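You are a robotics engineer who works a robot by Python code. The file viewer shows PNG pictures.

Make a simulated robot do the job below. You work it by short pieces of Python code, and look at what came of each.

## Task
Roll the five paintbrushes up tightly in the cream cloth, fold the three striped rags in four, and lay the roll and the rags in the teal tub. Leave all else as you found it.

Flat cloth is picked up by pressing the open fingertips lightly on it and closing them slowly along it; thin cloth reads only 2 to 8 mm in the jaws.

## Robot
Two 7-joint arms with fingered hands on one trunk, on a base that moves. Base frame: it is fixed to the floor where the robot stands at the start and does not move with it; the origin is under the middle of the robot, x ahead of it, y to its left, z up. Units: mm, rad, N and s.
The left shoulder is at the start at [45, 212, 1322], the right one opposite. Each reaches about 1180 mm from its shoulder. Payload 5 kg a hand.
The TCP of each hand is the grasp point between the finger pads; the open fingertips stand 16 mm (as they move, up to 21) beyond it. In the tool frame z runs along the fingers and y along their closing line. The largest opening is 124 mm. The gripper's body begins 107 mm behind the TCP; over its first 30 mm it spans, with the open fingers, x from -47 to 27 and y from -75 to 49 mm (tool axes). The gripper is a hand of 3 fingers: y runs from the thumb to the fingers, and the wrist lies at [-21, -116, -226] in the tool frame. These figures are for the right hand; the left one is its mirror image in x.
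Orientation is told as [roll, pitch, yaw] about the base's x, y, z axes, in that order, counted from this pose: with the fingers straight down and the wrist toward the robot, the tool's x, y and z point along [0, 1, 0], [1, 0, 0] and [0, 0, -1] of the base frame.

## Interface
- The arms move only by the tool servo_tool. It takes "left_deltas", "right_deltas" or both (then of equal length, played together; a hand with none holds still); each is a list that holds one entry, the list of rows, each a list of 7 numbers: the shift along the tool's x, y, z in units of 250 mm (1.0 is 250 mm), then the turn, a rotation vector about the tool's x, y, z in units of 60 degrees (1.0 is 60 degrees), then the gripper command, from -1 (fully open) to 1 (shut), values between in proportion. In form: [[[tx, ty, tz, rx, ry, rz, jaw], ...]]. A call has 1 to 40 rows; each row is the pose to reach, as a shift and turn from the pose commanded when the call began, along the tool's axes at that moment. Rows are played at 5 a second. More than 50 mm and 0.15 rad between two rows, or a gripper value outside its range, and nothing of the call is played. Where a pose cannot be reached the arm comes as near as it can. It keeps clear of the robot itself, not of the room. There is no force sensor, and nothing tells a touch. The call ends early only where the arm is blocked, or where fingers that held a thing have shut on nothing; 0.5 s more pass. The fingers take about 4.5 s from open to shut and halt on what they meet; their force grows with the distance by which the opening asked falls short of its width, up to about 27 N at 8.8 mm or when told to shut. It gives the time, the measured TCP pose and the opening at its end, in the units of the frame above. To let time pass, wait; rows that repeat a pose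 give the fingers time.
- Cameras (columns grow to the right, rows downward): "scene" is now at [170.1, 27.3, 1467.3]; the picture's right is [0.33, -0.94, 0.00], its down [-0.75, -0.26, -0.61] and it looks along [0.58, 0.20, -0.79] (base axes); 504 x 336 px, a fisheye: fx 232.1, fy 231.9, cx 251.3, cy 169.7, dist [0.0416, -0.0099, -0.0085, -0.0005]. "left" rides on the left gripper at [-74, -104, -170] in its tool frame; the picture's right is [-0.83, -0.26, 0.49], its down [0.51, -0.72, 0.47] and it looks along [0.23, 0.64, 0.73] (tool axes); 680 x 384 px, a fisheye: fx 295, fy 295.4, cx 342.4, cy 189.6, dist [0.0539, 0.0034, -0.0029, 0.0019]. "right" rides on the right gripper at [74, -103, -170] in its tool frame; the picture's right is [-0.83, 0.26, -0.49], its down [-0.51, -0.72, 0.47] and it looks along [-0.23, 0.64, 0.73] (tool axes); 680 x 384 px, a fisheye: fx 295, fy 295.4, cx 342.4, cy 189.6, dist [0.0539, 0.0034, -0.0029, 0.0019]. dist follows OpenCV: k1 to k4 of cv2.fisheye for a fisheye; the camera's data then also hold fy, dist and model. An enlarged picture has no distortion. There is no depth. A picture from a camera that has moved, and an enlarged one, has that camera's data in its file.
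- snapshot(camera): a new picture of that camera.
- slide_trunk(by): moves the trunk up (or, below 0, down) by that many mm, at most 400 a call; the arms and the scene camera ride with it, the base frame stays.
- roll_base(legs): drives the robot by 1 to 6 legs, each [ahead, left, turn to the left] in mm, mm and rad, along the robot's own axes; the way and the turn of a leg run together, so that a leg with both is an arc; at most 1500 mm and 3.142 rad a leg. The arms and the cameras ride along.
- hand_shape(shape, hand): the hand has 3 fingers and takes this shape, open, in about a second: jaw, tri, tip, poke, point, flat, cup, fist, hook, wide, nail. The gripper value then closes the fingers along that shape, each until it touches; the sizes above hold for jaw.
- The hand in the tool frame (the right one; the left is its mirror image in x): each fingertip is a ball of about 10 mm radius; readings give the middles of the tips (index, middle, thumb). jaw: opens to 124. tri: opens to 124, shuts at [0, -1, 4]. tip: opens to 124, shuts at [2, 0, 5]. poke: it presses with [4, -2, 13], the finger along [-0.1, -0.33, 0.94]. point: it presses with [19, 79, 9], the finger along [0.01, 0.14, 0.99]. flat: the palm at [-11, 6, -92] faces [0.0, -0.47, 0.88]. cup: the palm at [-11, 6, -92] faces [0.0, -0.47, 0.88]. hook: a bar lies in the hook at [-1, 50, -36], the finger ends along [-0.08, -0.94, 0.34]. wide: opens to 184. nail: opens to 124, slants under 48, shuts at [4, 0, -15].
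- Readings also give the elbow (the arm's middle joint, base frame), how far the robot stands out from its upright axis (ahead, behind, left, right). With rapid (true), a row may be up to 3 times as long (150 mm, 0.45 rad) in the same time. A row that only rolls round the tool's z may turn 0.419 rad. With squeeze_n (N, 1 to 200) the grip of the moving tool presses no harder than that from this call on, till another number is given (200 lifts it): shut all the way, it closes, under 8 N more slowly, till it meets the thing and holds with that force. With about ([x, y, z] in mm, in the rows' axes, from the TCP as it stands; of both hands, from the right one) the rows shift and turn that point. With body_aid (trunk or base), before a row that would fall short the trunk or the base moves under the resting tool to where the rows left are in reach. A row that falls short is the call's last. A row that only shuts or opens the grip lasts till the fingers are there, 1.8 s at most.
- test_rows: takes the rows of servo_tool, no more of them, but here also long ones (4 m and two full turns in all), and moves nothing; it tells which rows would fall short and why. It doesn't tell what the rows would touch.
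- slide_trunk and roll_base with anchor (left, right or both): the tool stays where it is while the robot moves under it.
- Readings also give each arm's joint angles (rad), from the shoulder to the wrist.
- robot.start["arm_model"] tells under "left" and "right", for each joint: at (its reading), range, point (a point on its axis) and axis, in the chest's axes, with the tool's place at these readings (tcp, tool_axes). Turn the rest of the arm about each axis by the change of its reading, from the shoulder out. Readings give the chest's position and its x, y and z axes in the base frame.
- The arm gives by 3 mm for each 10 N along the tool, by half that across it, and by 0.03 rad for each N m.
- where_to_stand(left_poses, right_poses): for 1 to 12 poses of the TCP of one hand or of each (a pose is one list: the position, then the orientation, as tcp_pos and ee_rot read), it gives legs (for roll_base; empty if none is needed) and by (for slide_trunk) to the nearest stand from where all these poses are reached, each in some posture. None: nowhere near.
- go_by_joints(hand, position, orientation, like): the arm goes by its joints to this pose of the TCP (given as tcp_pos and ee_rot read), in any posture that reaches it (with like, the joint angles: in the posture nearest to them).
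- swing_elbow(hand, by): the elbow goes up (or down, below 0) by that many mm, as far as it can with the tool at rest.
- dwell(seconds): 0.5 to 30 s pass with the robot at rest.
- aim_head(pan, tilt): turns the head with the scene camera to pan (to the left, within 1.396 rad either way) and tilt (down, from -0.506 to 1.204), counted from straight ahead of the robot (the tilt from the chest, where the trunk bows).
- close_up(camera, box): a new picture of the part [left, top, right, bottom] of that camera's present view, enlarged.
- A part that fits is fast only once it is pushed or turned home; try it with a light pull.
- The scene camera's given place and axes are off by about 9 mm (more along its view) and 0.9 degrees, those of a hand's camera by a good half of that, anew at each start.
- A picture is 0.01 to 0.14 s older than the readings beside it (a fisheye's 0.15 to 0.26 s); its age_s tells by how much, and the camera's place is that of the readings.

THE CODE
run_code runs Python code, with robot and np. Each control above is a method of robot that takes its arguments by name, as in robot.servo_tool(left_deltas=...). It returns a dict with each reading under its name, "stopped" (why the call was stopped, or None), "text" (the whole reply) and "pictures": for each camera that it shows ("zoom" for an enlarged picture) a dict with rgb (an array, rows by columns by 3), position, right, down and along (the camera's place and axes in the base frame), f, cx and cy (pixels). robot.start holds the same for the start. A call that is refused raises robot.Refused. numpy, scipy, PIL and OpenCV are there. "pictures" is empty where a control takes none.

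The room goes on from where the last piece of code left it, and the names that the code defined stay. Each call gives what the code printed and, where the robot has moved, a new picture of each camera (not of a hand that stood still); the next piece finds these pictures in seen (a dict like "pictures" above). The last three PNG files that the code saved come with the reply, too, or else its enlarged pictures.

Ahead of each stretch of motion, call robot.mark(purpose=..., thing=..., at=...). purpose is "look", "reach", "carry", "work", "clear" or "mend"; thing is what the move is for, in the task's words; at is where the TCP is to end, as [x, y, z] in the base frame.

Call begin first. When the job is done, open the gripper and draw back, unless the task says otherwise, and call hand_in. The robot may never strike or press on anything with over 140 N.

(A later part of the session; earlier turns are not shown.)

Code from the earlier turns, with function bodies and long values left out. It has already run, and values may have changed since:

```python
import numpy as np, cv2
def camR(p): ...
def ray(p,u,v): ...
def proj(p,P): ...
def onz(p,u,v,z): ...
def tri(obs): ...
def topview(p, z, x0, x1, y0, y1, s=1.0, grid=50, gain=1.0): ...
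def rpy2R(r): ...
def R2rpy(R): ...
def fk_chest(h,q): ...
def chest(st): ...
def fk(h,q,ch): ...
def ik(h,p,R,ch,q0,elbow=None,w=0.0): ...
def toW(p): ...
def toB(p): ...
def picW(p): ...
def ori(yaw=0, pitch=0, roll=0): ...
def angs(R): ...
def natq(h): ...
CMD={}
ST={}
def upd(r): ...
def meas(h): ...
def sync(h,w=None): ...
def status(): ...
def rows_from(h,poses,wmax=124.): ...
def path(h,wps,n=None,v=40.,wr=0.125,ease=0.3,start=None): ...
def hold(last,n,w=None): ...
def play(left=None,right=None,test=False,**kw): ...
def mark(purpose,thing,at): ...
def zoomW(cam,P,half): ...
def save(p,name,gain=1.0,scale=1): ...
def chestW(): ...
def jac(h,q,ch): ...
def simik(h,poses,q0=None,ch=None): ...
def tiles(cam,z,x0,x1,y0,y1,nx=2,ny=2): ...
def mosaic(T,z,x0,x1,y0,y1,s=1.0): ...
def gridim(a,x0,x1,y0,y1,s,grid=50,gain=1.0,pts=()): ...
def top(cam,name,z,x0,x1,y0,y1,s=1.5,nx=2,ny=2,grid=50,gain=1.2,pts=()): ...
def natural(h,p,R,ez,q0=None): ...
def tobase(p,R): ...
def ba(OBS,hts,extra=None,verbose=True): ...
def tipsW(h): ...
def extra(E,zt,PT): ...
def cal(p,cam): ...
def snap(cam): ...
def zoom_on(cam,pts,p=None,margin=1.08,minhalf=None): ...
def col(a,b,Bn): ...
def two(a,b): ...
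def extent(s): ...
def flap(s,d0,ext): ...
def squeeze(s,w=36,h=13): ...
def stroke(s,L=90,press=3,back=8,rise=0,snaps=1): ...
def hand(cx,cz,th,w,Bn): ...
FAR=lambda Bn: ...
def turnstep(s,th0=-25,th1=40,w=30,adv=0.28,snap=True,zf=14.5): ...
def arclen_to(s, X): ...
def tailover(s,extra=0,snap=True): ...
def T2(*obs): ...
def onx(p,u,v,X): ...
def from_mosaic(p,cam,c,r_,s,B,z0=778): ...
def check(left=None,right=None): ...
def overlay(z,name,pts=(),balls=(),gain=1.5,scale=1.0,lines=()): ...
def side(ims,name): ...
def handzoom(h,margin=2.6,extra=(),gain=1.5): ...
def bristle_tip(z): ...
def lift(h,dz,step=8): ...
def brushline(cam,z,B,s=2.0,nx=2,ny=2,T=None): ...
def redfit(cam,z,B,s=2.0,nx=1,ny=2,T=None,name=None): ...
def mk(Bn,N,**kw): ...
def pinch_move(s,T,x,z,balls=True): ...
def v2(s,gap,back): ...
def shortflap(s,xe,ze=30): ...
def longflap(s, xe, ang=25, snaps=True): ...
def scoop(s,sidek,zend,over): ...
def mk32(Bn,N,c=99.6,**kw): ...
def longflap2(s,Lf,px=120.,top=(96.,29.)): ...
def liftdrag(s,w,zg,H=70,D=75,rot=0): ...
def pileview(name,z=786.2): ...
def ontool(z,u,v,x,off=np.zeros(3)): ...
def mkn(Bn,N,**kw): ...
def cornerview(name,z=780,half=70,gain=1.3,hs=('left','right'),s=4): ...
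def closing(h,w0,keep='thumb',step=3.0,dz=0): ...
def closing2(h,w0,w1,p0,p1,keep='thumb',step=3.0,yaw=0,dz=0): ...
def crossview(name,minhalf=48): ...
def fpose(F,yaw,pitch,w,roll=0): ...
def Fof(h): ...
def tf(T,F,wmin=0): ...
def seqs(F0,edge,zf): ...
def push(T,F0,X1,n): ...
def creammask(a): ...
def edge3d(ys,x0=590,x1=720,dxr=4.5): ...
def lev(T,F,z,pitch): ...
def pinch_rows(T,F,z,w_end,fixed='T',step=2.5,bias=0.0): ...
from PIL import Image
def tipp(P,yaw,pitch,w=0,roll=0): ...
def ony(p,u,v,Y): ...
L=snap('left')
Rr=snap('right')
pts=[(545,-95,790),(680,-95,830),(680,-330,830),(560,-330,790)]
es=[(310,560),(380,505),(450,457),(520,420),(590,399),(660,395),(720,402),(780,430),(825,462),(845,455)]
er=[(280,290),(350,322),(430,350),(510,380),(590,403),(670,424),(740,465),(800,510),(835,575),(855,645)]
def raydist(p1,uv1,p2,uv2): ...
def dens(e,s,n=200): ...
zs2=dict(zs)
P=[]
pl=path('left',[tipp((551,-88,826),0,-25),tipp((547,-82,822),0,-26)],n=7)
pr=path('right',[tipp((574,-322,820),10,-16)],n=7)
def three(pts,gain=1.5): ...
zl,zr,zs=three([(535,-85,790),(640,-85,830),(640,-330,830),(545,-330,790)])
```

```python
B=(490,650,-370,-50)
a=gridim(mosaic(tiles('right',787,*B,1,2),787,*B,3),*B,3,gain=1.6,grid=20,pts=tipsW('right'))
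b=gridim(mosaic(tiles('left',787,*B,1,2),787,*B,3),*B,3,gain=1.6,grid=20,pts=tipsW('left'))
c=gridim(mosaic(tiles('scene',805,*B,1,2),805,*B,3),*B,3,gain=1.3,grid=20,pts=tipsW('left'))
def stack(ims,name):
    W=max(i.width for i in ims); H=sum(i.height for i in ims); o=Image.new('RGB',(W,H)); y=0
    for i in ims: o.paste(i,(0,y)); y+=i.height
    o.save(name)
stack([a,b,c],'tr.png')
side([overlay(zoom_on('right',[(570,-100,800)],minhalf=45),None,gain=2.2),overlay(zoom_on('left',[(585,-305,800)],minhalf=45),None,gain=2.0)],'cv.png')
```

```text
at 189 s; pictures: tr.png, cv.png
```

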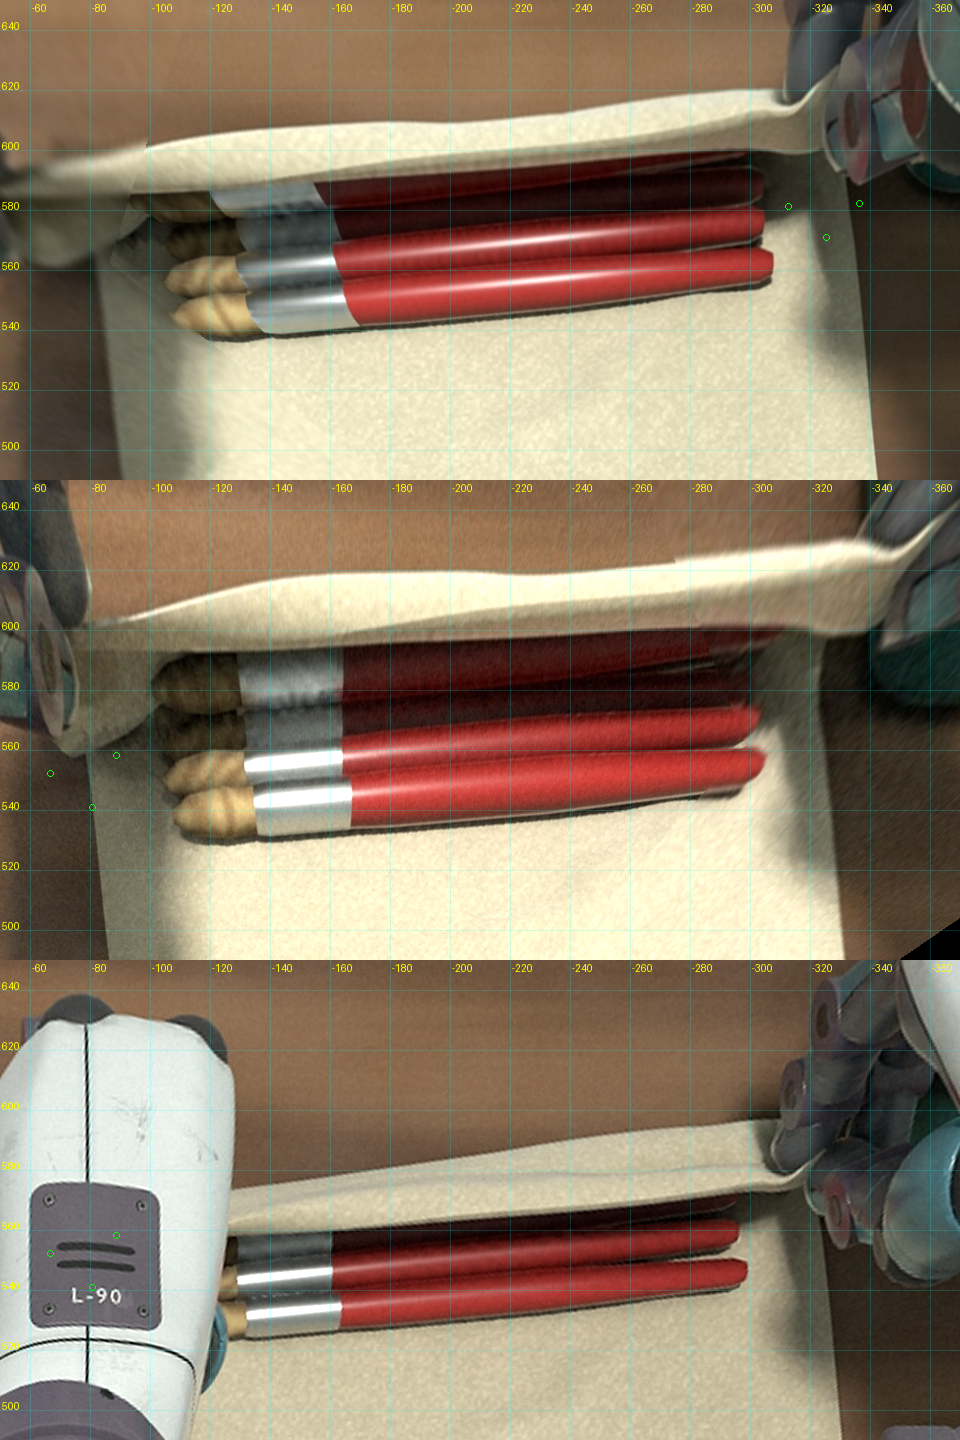

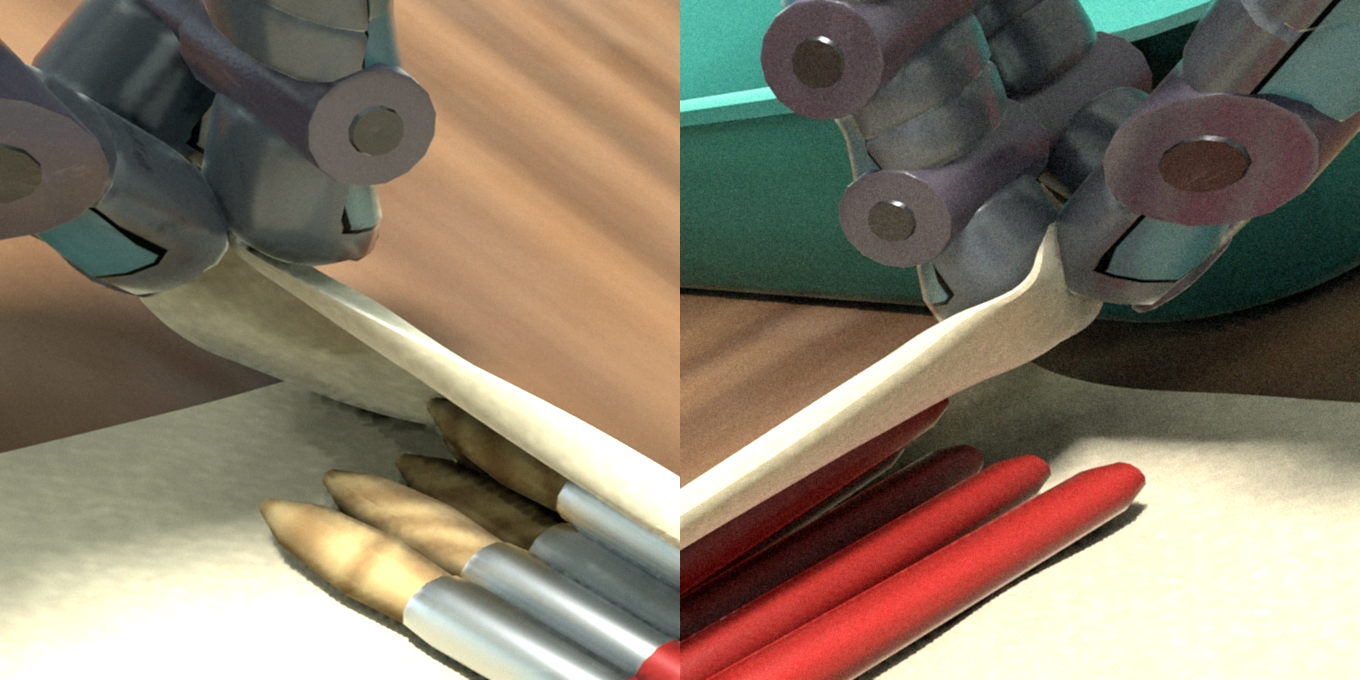

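```python
pl=path('left',[tipp((539,-83,815),0,-28),tipp((534,-83,805),0,-30)],n=7)
pr=path('right',[tipp((564,-323,817),10,-18),tipp((556,-323,810),10,-20)],n=7)
check(pl,pr)
mark('work','far flap of the cream cloth, over the paintbrushes',pr[-1][0])
r=play(left=pl,right=pr)
status()
def look3(B=(490,650,-370,-50),z=787,zs=795,name='tr.png',s=3):
    a=gridim(mosaic(tiles('right',z,*B,1,2),z,*B,s),*B,s,gain=1.5,grid=20,pts=tipsW('right'))
    b=gridim(mosaic(tiles('left',z,*B,1,2),z,*B,s),*B,s,gain=1.5,grid=20,pts=tipsW('left'))
    c=gridim(mosaic(tiles('scene',zs,*B,1,2),zs,*B,s),*B,s,gain=1.25,grid=20,pts=tipsW('left'))
    stack([a,b,c],name)
look3()
side([overlay(zoom_on('right',[(555,-100,795)],minhalf=45),None,gain=2.0),overlay(zoom_on('left',[(570,-305,795)],minhalf=45),None,gain=1.8)],'cv.png')
```

```text
left rows 7 err 0.1 0.0 elbow min [279. 379. 939.] max [291. 380. 947.] end [279. 380. 939.] margin [2.0, 0.83, 1.13, 0.47, 2.28, 0.43, 1.53]
right rows 7 err 0.1 0.0 elbow min [ -49. -510.  956.] max [ -16. -503.  958.] end [ -49. -503.  956.] margin [1.24, 1.1, 2.45, 0.42, 2.38, 1.17, 2.75]
left W [532.6 -83.2 807.7] ypr [ -0.2 -30.    0. ] w 1.3 | cmd-meas [-0.9  0.2  1.2] [0.  0.  0.2] elbow [280. 381. 941.] q [0.85, 0.43, -1.44, 2.02, -0.57, -1.56, 1.48]
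right W [ 554.1 -322.9  812.9] ypr [ 10.2 -19.8   0.3] w 1.1 | cmd-meas [ 0.4 -0.3  1.3] [-0.2 -0.3 -0.3] elbow [ -47. -504.  958.] q [0.08, 0.7, -0.08, 2.09, 0.46, -0.72, 0.24]
t 190.8 stopped None trunk [-509.0, 54.0]
at 191 s; pictures: scene, right, left, tr.png, cv.png
```

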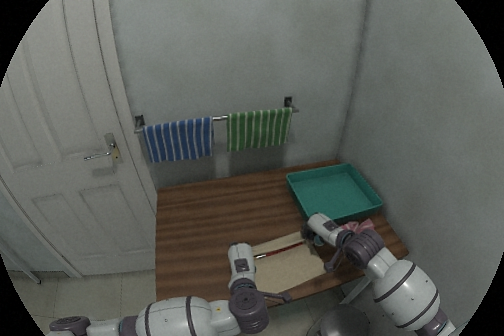

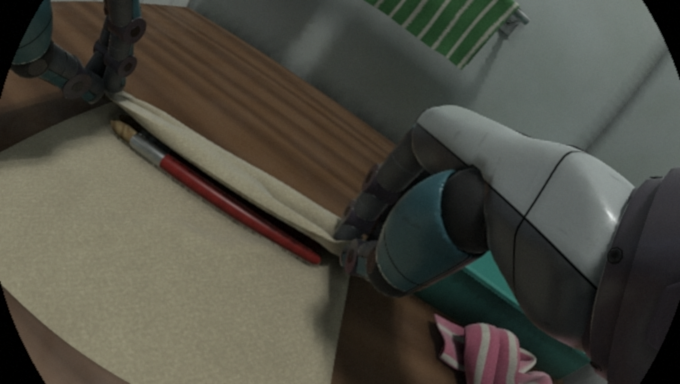

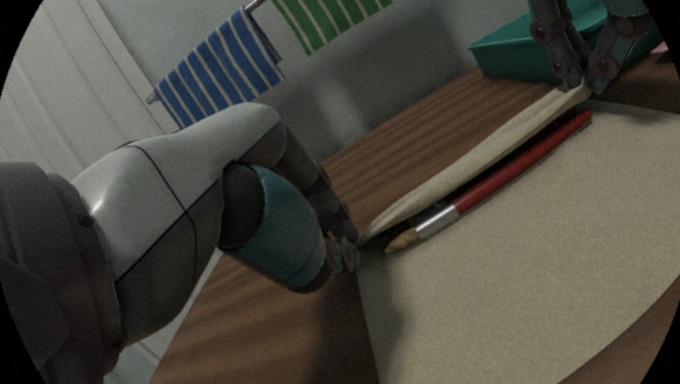

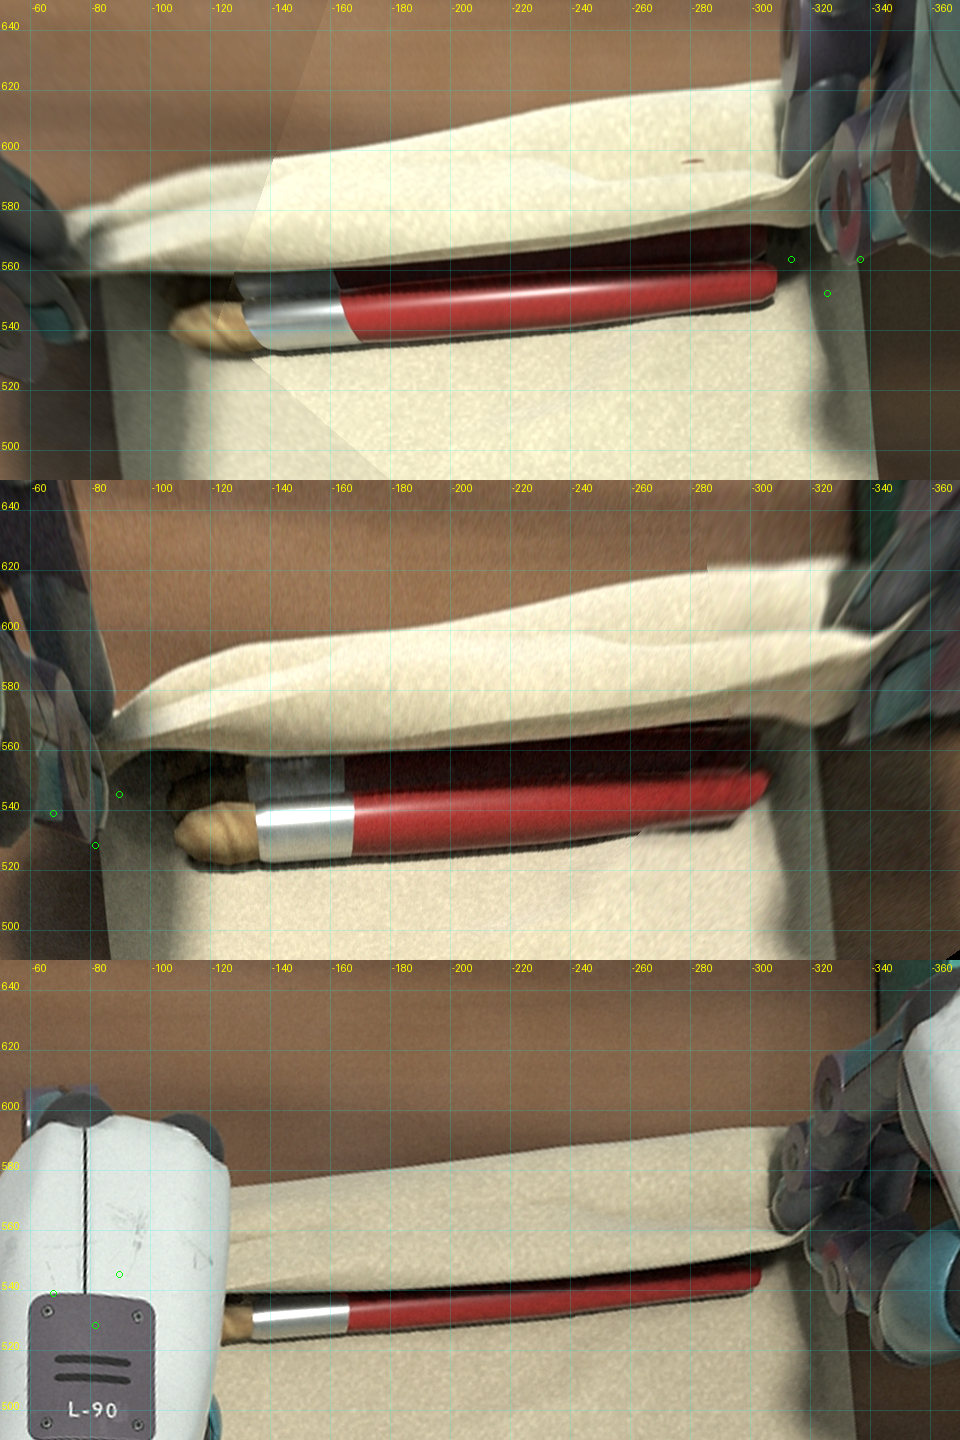

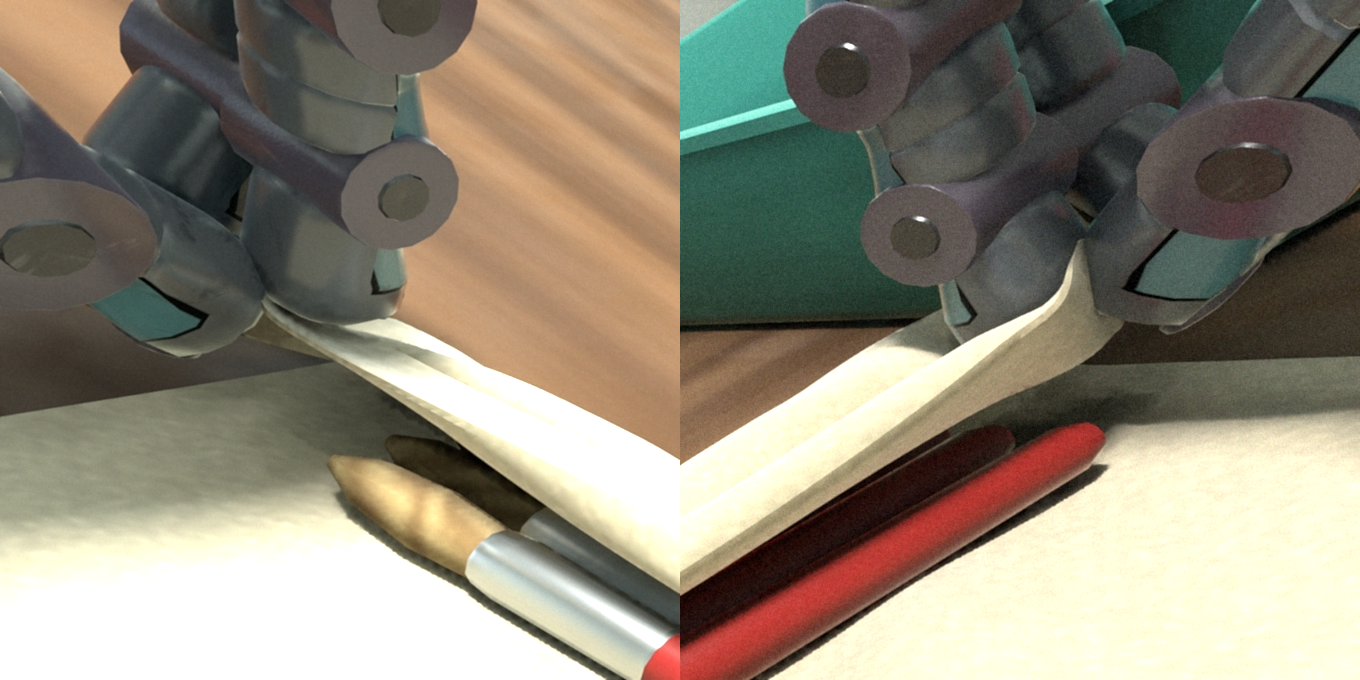

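```python
B=(340,640,-380,-40)
c=gridim(mosaic(tiles('scene',780,*B,2,2),780,*B,3),*B,3,gain=1.25,grid=20,pts=tipsW('left')); c.save('c.png')
B=(340,460,-380,-40)
a=gridim(mosaic(tiles('right',781,*B,1,3),781,*B,3),*B,3,gain=1.5,grid=20)
b=gridim(mosaic(tiles('left',779,*B,1,3),779,*B,3),*B,3,gain=1.5,grid=20)
stack([a,b],'tr.png')
```

```text
at 191 s; pictures: c.png, tr.png
```

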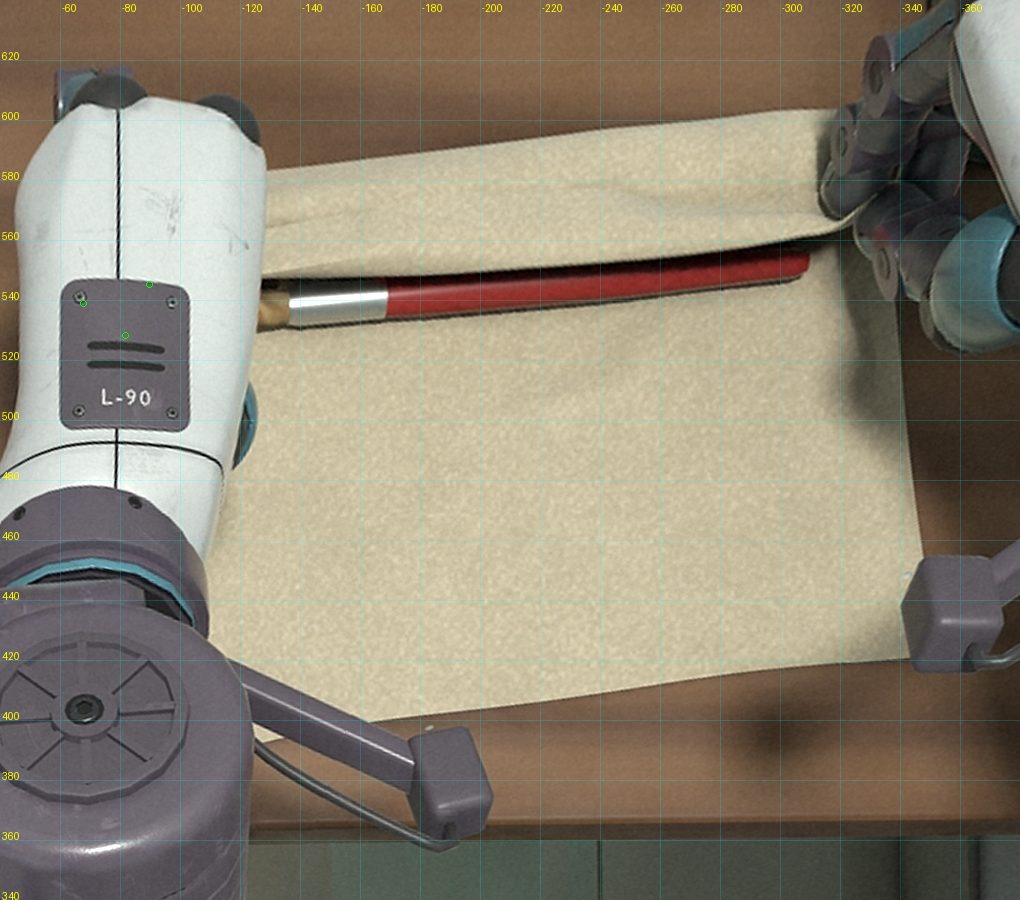

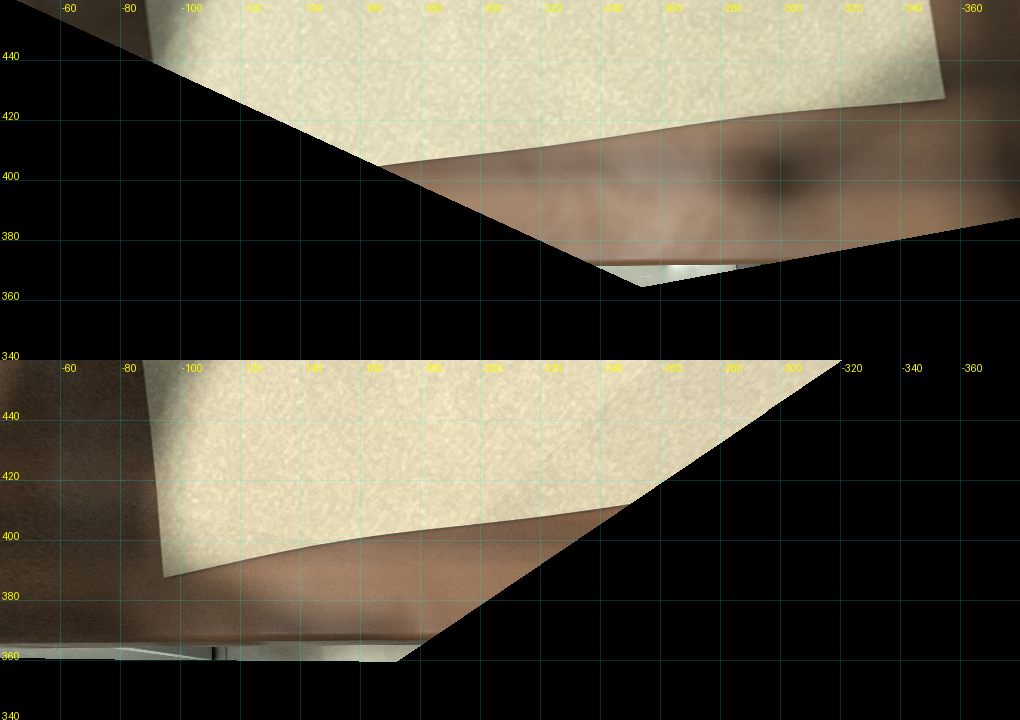

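```python
p,R,w=CMD['right']; F=p+R@np.array([0,9,4.5])
rows=[fpose(F+[-0.1*k,0,0.08*k],10,-20+0.25*k,k) for k in (5,10,15,20,25)]
rows+=path('right',[fpose(F+[-12,-2,12],10,-10,32),fpose(F+[-26,-5,28],10,-5,40)],n=6,start=rows[-1])
check(None,rows)
mark('clear','far flap of the cream cloth',rows[-1][0])
r=play(right=rows); status()
look3()
side([overlay(zoom_on('right',[(555,-100,795)],minhalf=55),None,gain=1.8),overlay(zoom_on('left',[(570,-300,795)],minhalf=55),None,gain=1.6)],'cv.png')
```

```text
right rows 11 err 0.2 0.0 elbow min [ -47. -545.  958.] max [ -24. -505.  993.] end [ -24. -545.  993.] margin [1.24, 1.11, 2.47, 0.32, 2.28, 0.94, 2.69]
left W [532.8 -83.1 808.2] ypr [ -0.2 -30.    0. ] w 1.3 | cmd-meas [-1.   0.1  0.7] [0.  0.  0.2] elbow [280. 381. 941.] q [0.85, 0.43, -1.44, 2.02, -0.57, -1.56, 1.48]
right W [ 510.1 -332.3  842. ] ypr [10.1 -5.3  0.2] w 38.7 | cmd-meas [-0.7  0.7  1. ] [-0.2  0.2 -0.2] elbow [ -24. -547.  994.] q [0.13, 0.82, -0.08, 2.19, 0.59, -1.06, 0.31]
t 194.0 stopped None trunk [-509.0, 54.0]
at 194 s; pictures: scene, right, tr.png, cv.png
```

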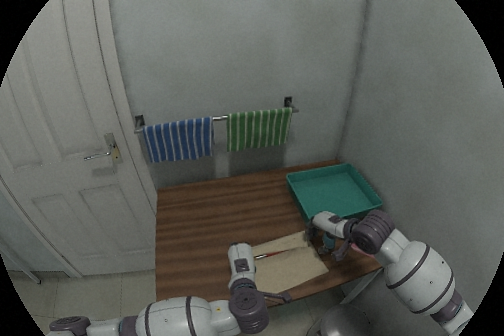

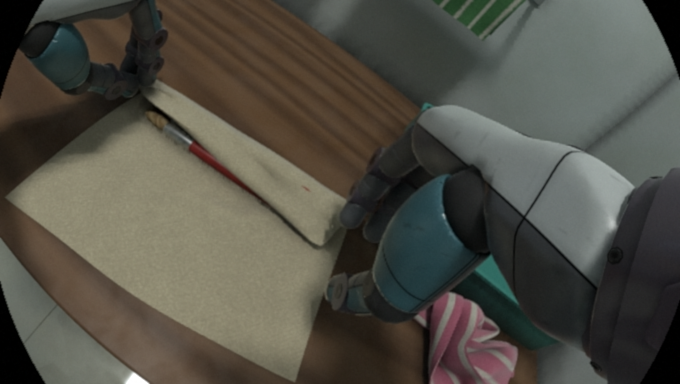

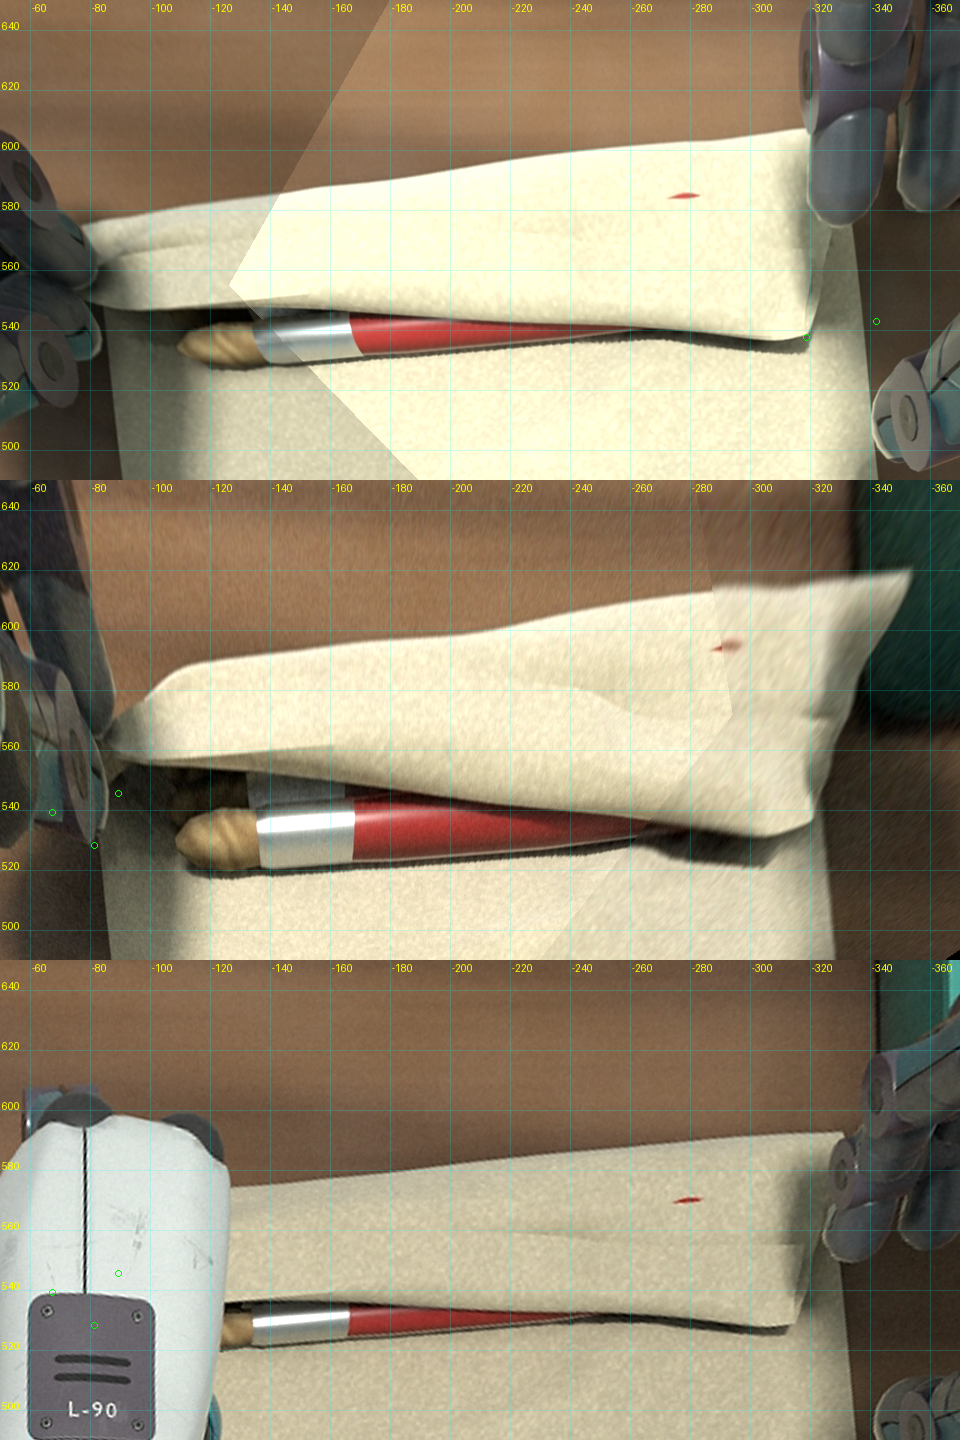

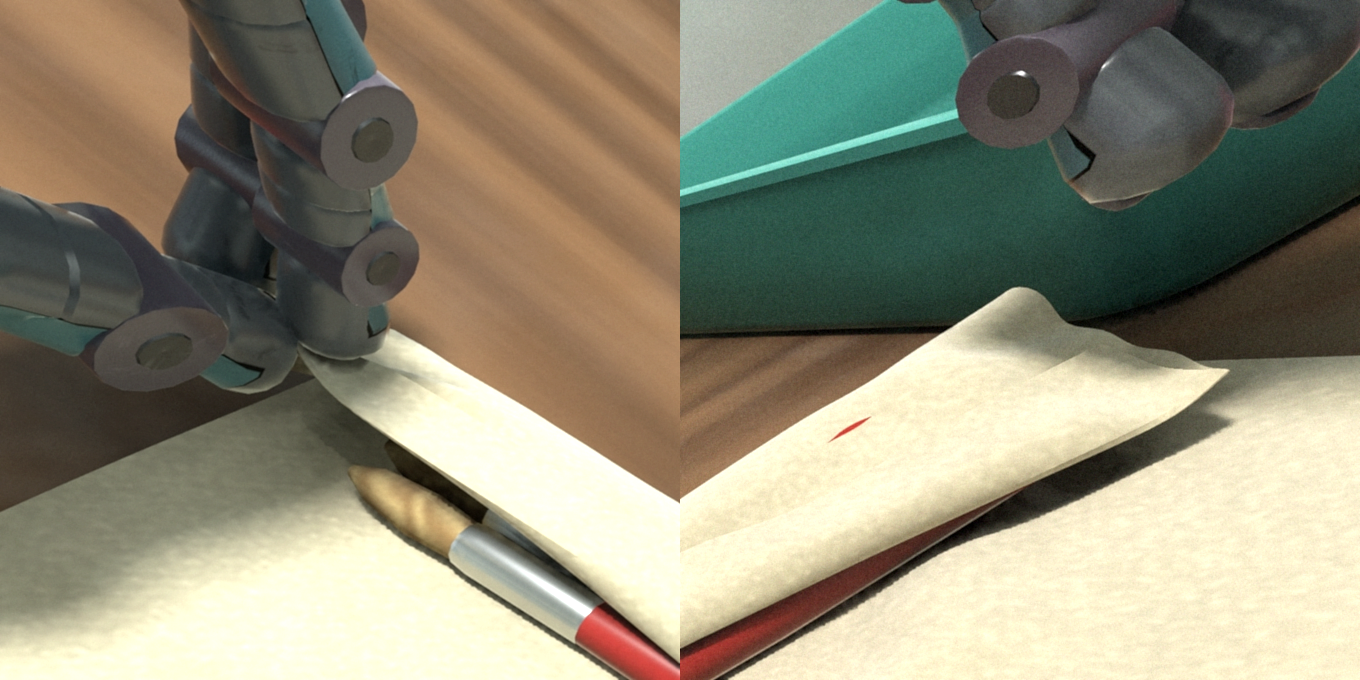

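```python
def uv(a): return np.array([np.cos(np.radians(a)),np.sin(np.radians(a))])
CL=np.array([388,-94.5]); CR=np.array([427,-355.])
for yw in (15,7,0,-10):
    T=CR+np.array([-12,14]); F=T+uv(yw)*64
    g=lev(T,F,797,-0.4); pr=path('right',[[g[0]+[0,0,25],g[1],g[2]],g],v=30)+pinch_rows(T,F,796.2,0,fixed='F',step=8)
    print(yw); check(None,pr)
for yw in (7,-10,-25):
    T=CL+np.array([-12,-12]); F=T+uv(yw)*64
    g=lev(T,F,795,-0.4); pl=path('left',[[g[0]+[40,0,35],g[1],g[2]],g],v=30)+pinch_rows(T,F,793.7,0,fixed='F',step=8)
    print(yw); check(pl,None)
```

```text
15
right rows 12 err 0.3 0.0 elbow min [ -69. -568. 1004.] max [ -39. -550. 1026.] end [ -66. -550. 1006.] margin [1.14, 1.24, 2.49, 0.25, 2.22, 0.94, 2.69]
7
right rows 12 err 0.3 0.0 elbow min [ -78. -551.  987.] max [ -40. -529. 1007.] end [ -74. -529.  987.] margin [1.13, 1.18, 2.51, 0.24, 2.29, 0.91, 2.63]
0
right rows 12 err 0.1 0.0 elbow min [ -83. -546.  971.] max [ -41. -511.  997.] end [ -79. -511.  971.] margin [1.13, 1.12, 2.51, 0.22, 2.31, 0.85, 2.53]
-10
right rows 13 err 0.3 0.0 elbow min [ -87. -543.  951.] max [ -38. -485.  992.] end [ -84. -485.  951.] margin [1.13, 1.05, 2.51, 0.21, 2.32, 0.75, 2.41]
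7
left rows 16 err 0.1 0.0 elbow min [240. 321. 902.] max [281. 375. 939.] end [248. 334. 907.] margin [1.88, 0.7, 1.15, 0.37, 2.33, 0.11, 1.54]
-10
left rows 16 err 0.1 0.0 elbow min [271. 357. 929.] max [298. 378. 944.] end [276. 364. 932.] margin [1.97, 0.78, 1.14, 0.34, 2.34, 0.3, 1.55]
-25
left rows 17 err 0.2 0.0 elbow min [283. 380. 943.] max [325. 388. 975.] end [301. 386. 958.] margin [1.99, 0.84, 1.13, 0.33, 2.33, 0.45, 1.55]
at 194 s; pictures: none, as the robot has not moved
```

```python
TL=CL+np.array([-10,-15]); FL=TL+uv(-3)*66
TR=CR+np.array([-13,14]); FR=TR+uv(7)*66
gl=lev(TL,FL,796.5+16,-0.4); gr=lev(TR,FR,799.3+16,-0.4)
p,R,w=CMD['left']; F=p+R@np.array([0,9,4.5])
pl=[fpose(F+[-2,0,0],0,-30,0)]+[fpose(F+[-2-0.15*k,0,0.2*k],0,-30+0.3*k,k) for k in (5,10,15,20)]
pl+=path('left',[fpose(F+[-16,-2,14],0,-17,28),fpose(F+[-55,-14,24],-2,-7,40),gl],n=11,start=pl[-1])
pr=path('right',[gr],n=len(pl))
check(pl,pr)
mark('reach','near corners of the cream cloth',gl[0])
r=play(left=pl,right=pr); status()
look3(B=(350,620,-380,-50),z=780,zs=785,s=2)
cornerview('cv.png',z=780,half=70)
```

```text
left rows 16 err 0.2 0.0 elbow min [267. 343. 920.] max [285. 380. 941.] end [267. 343. 920.] margin [1.95, 0.75, 1.13, 0.33, 2.28, 0.21, 1.52]
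right rows 16 err 0.0 0.0 elbow min [ -73. -547.  994.] max [ -25. -546. 1003.] end [ -73. -546. 1003.] margin [1.14, 1.22, 2.48, 0.25, 2.28, 0.91, 2.63]
left W [ 411.  -110.9  812.1] ypr [-3.2 -0.3  0.2] w 47.1 | cmd-meas [-0.1 -0.4  0.4] [-0.2 -0.1  0.2] elbow [268. 342. 920.] q [0.81, 0.35, -1.31, 2.17, -0.07, -1.8, 1.31]
right W [ 447.9 -337.7  815.1] ypr [ 7.3 -0.6 -0.1] w 46.4 | cmd-meas [-1.1  0.7  0.2] [ 0.1  0.2 -0.3] elbow [ -73. -547. 1004.] q [-0.02, 0.82, -0.03, 2.26, 0.53, -1.09, 0.37]
t 197.6 stopped None trunk [-509.0, 54.0]
at 198 s; pictures: scene, right, left, tr.png, cv.png
```

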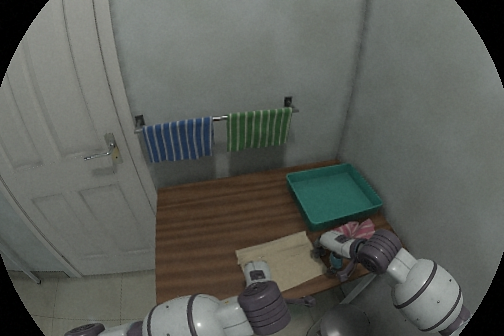

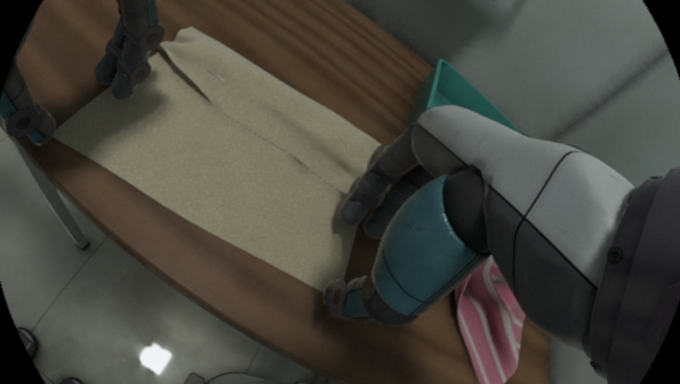

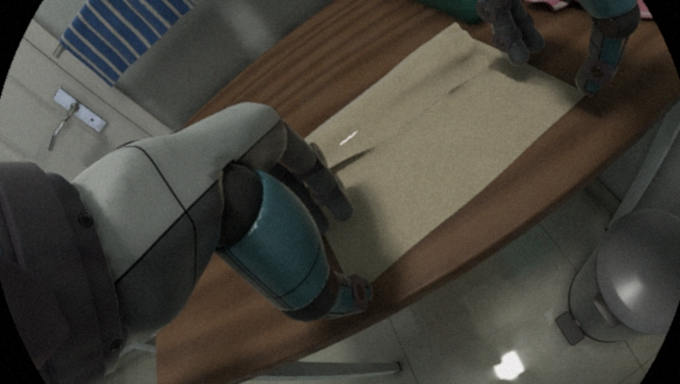

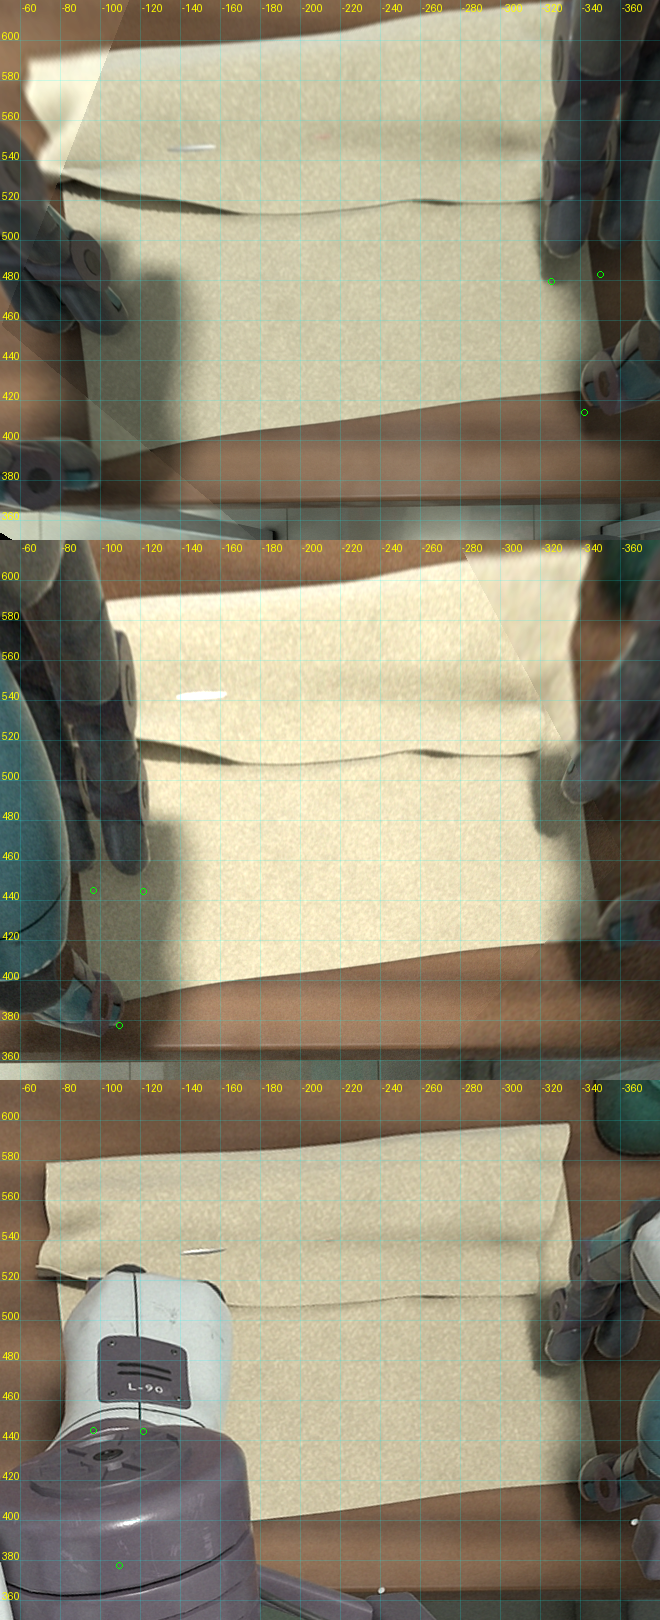

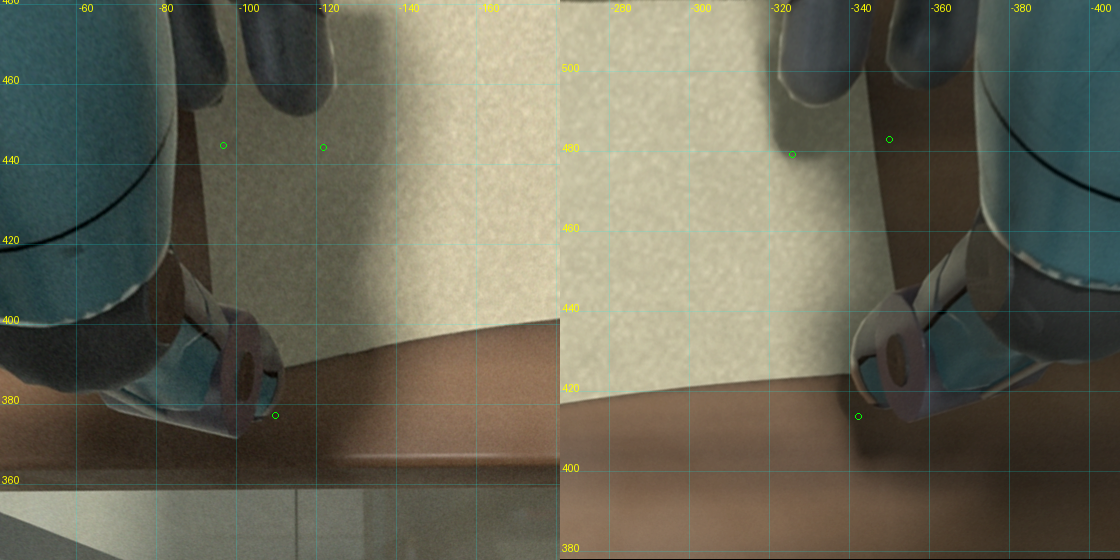

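```python
PL=pinch_rows(TL,FL,793.7,0,fixed='F'); PR=pinch_rows(TR,FR,796.2,0,fixed='F')
k=13
pl=path('left',[PL[0]],n=4)+PL[1:k+1]; pr=path('right',[PR[0]],n=4)+PR[1:k+1]
print(len(PL),len(PR),pl[-1][2])
mark('reach','near corners of the cream cloth',pl[-1][0])
r=play(left=pl,right=pr); status()
crossview('cv.png',minhalf=45)
side([handzoom('left'),handzoom('right')],'hz.png')
```

```text
20 20 14.842105263157904
left W [ 426.7 -112.5  794. ] ypr [-3.1 -3.8 -0.1] w 12.9 | cmd-meas [ 0.3  0.5 -1. ] [0.1 0.  0.1] elbow [266. 348. 921.] q [0.8, 0.36, -1.34, 2.13, -0.14, -1.72, 1.33]
right W [ 463.1 -335.   796.1] ypr [ 7.1 -3.7  0.1] w 12.2 | cmd-meas [-0.4 -0.  -0.6] [-0.1 -0.1 -0.1] elbow [ -75. -532.  990.] q [-0.01, 0.78, -0.05, 2.21, 0.49, -1.01, 0.35]
t 202.2 stopped None trunk [-509.0, 54.0]
at 203 s; pictures: scene, right, left, cv.png, hz.png
```

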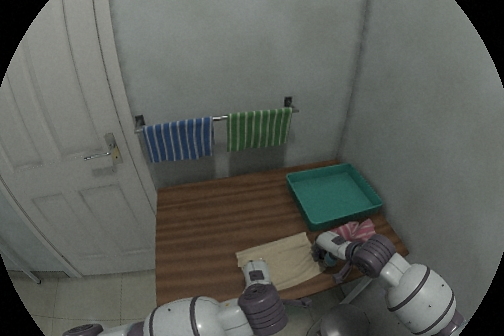

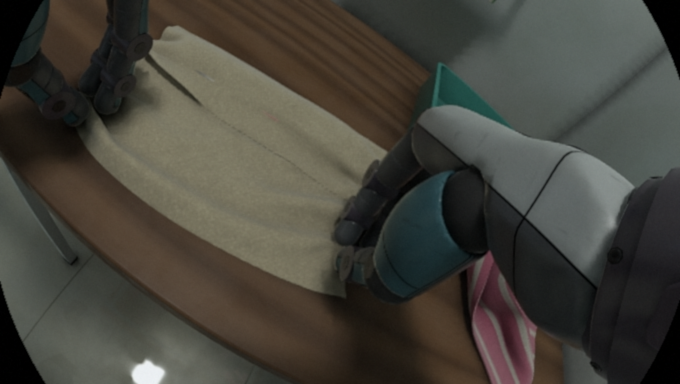

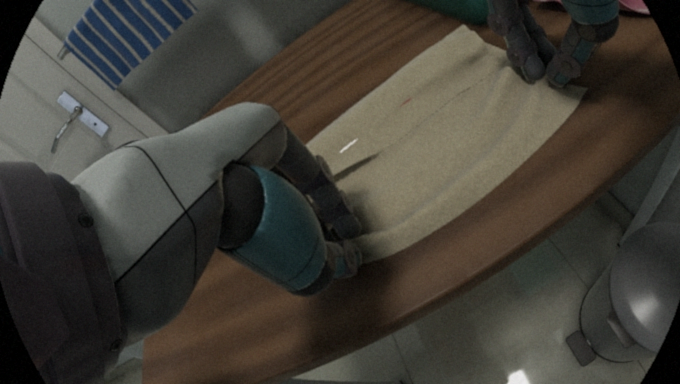

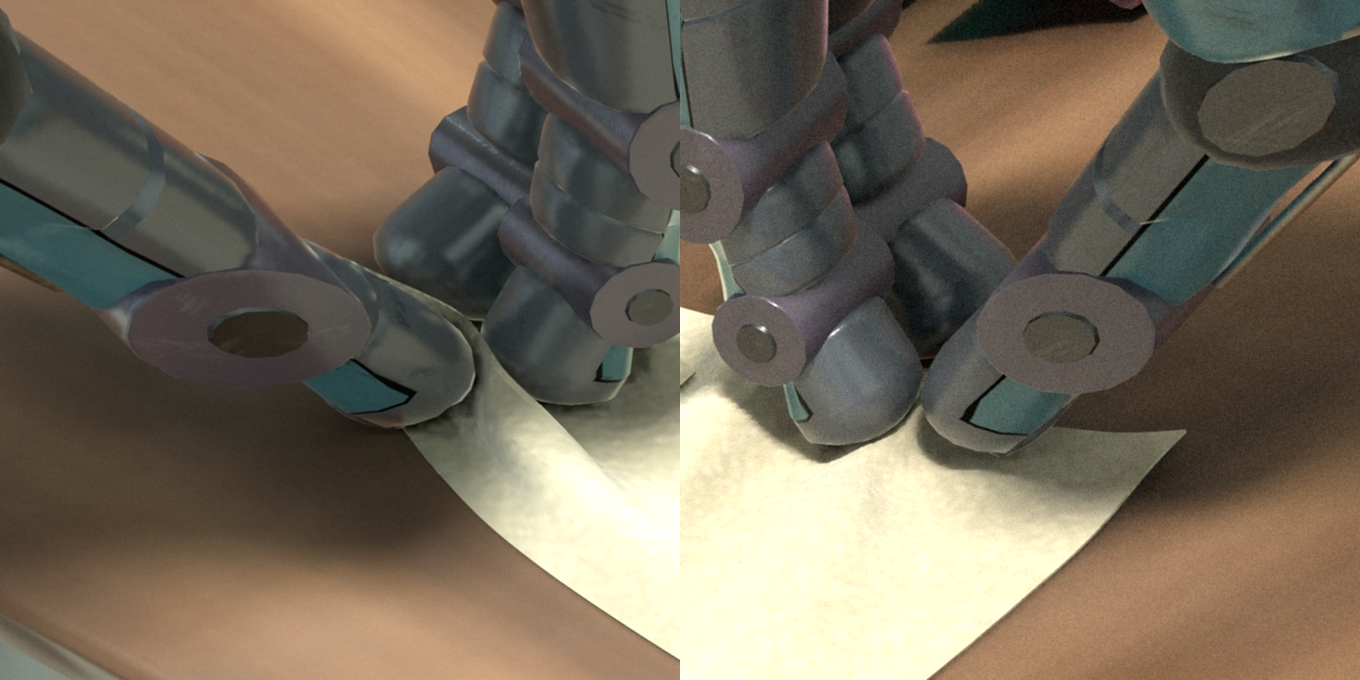

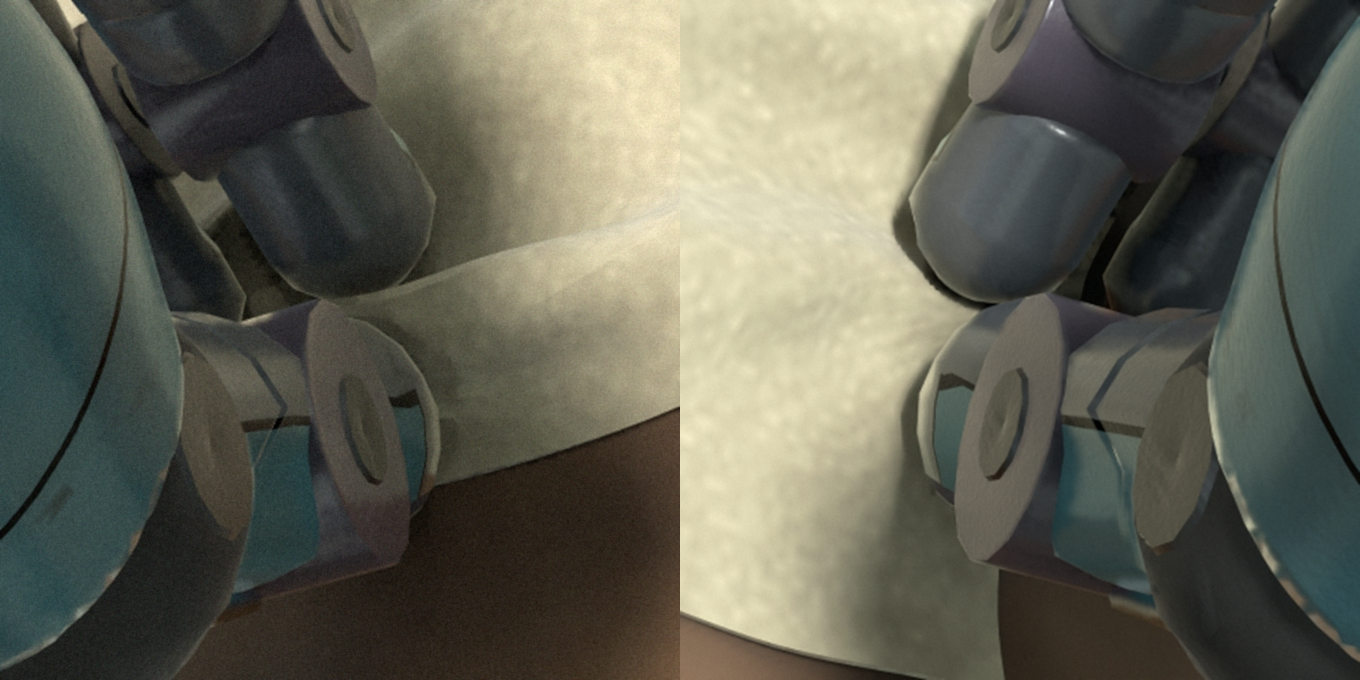

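```python
print(ST['left_fingertips'],ST['right_fingertips'])
print(tipsW('left').round(1),tipsW('right').round(1))
cornerview('cv.png',z=780,half=70)
z=zoom_on('left',[tipsW('right')[2]+[0,0,-8]],minhalf=25); a=overlay(z,None,gain=1.5)
z=zoom_on('right',[tipsW('left')[2]+[0,0,-8]],minhalf=25); b=overlay(z,None,gain=1.7)
side([b,a],'hz.png')
```

```text
[[-9.2, 13.2, 4.3], [14.8, 15.1, 4.0], [-0.9, -7.1, 1.1]] [[8.0, 11.2, 3.2], [-16.2, 15.0, 2.7], [0.3, -6.8, -0.1]]
[[ 439.6 -122.4  790.6]
 [ 442.8  -98.6  791. ]
 [ 419.6 -113.   792.4]] [[ 473.4 -325.7  793.6]
 [ 480.1 -349.2  794.3]
 [ 456.3 -335.6  795.8]]
at 203 s; pictures: cv.png, hz.png
```

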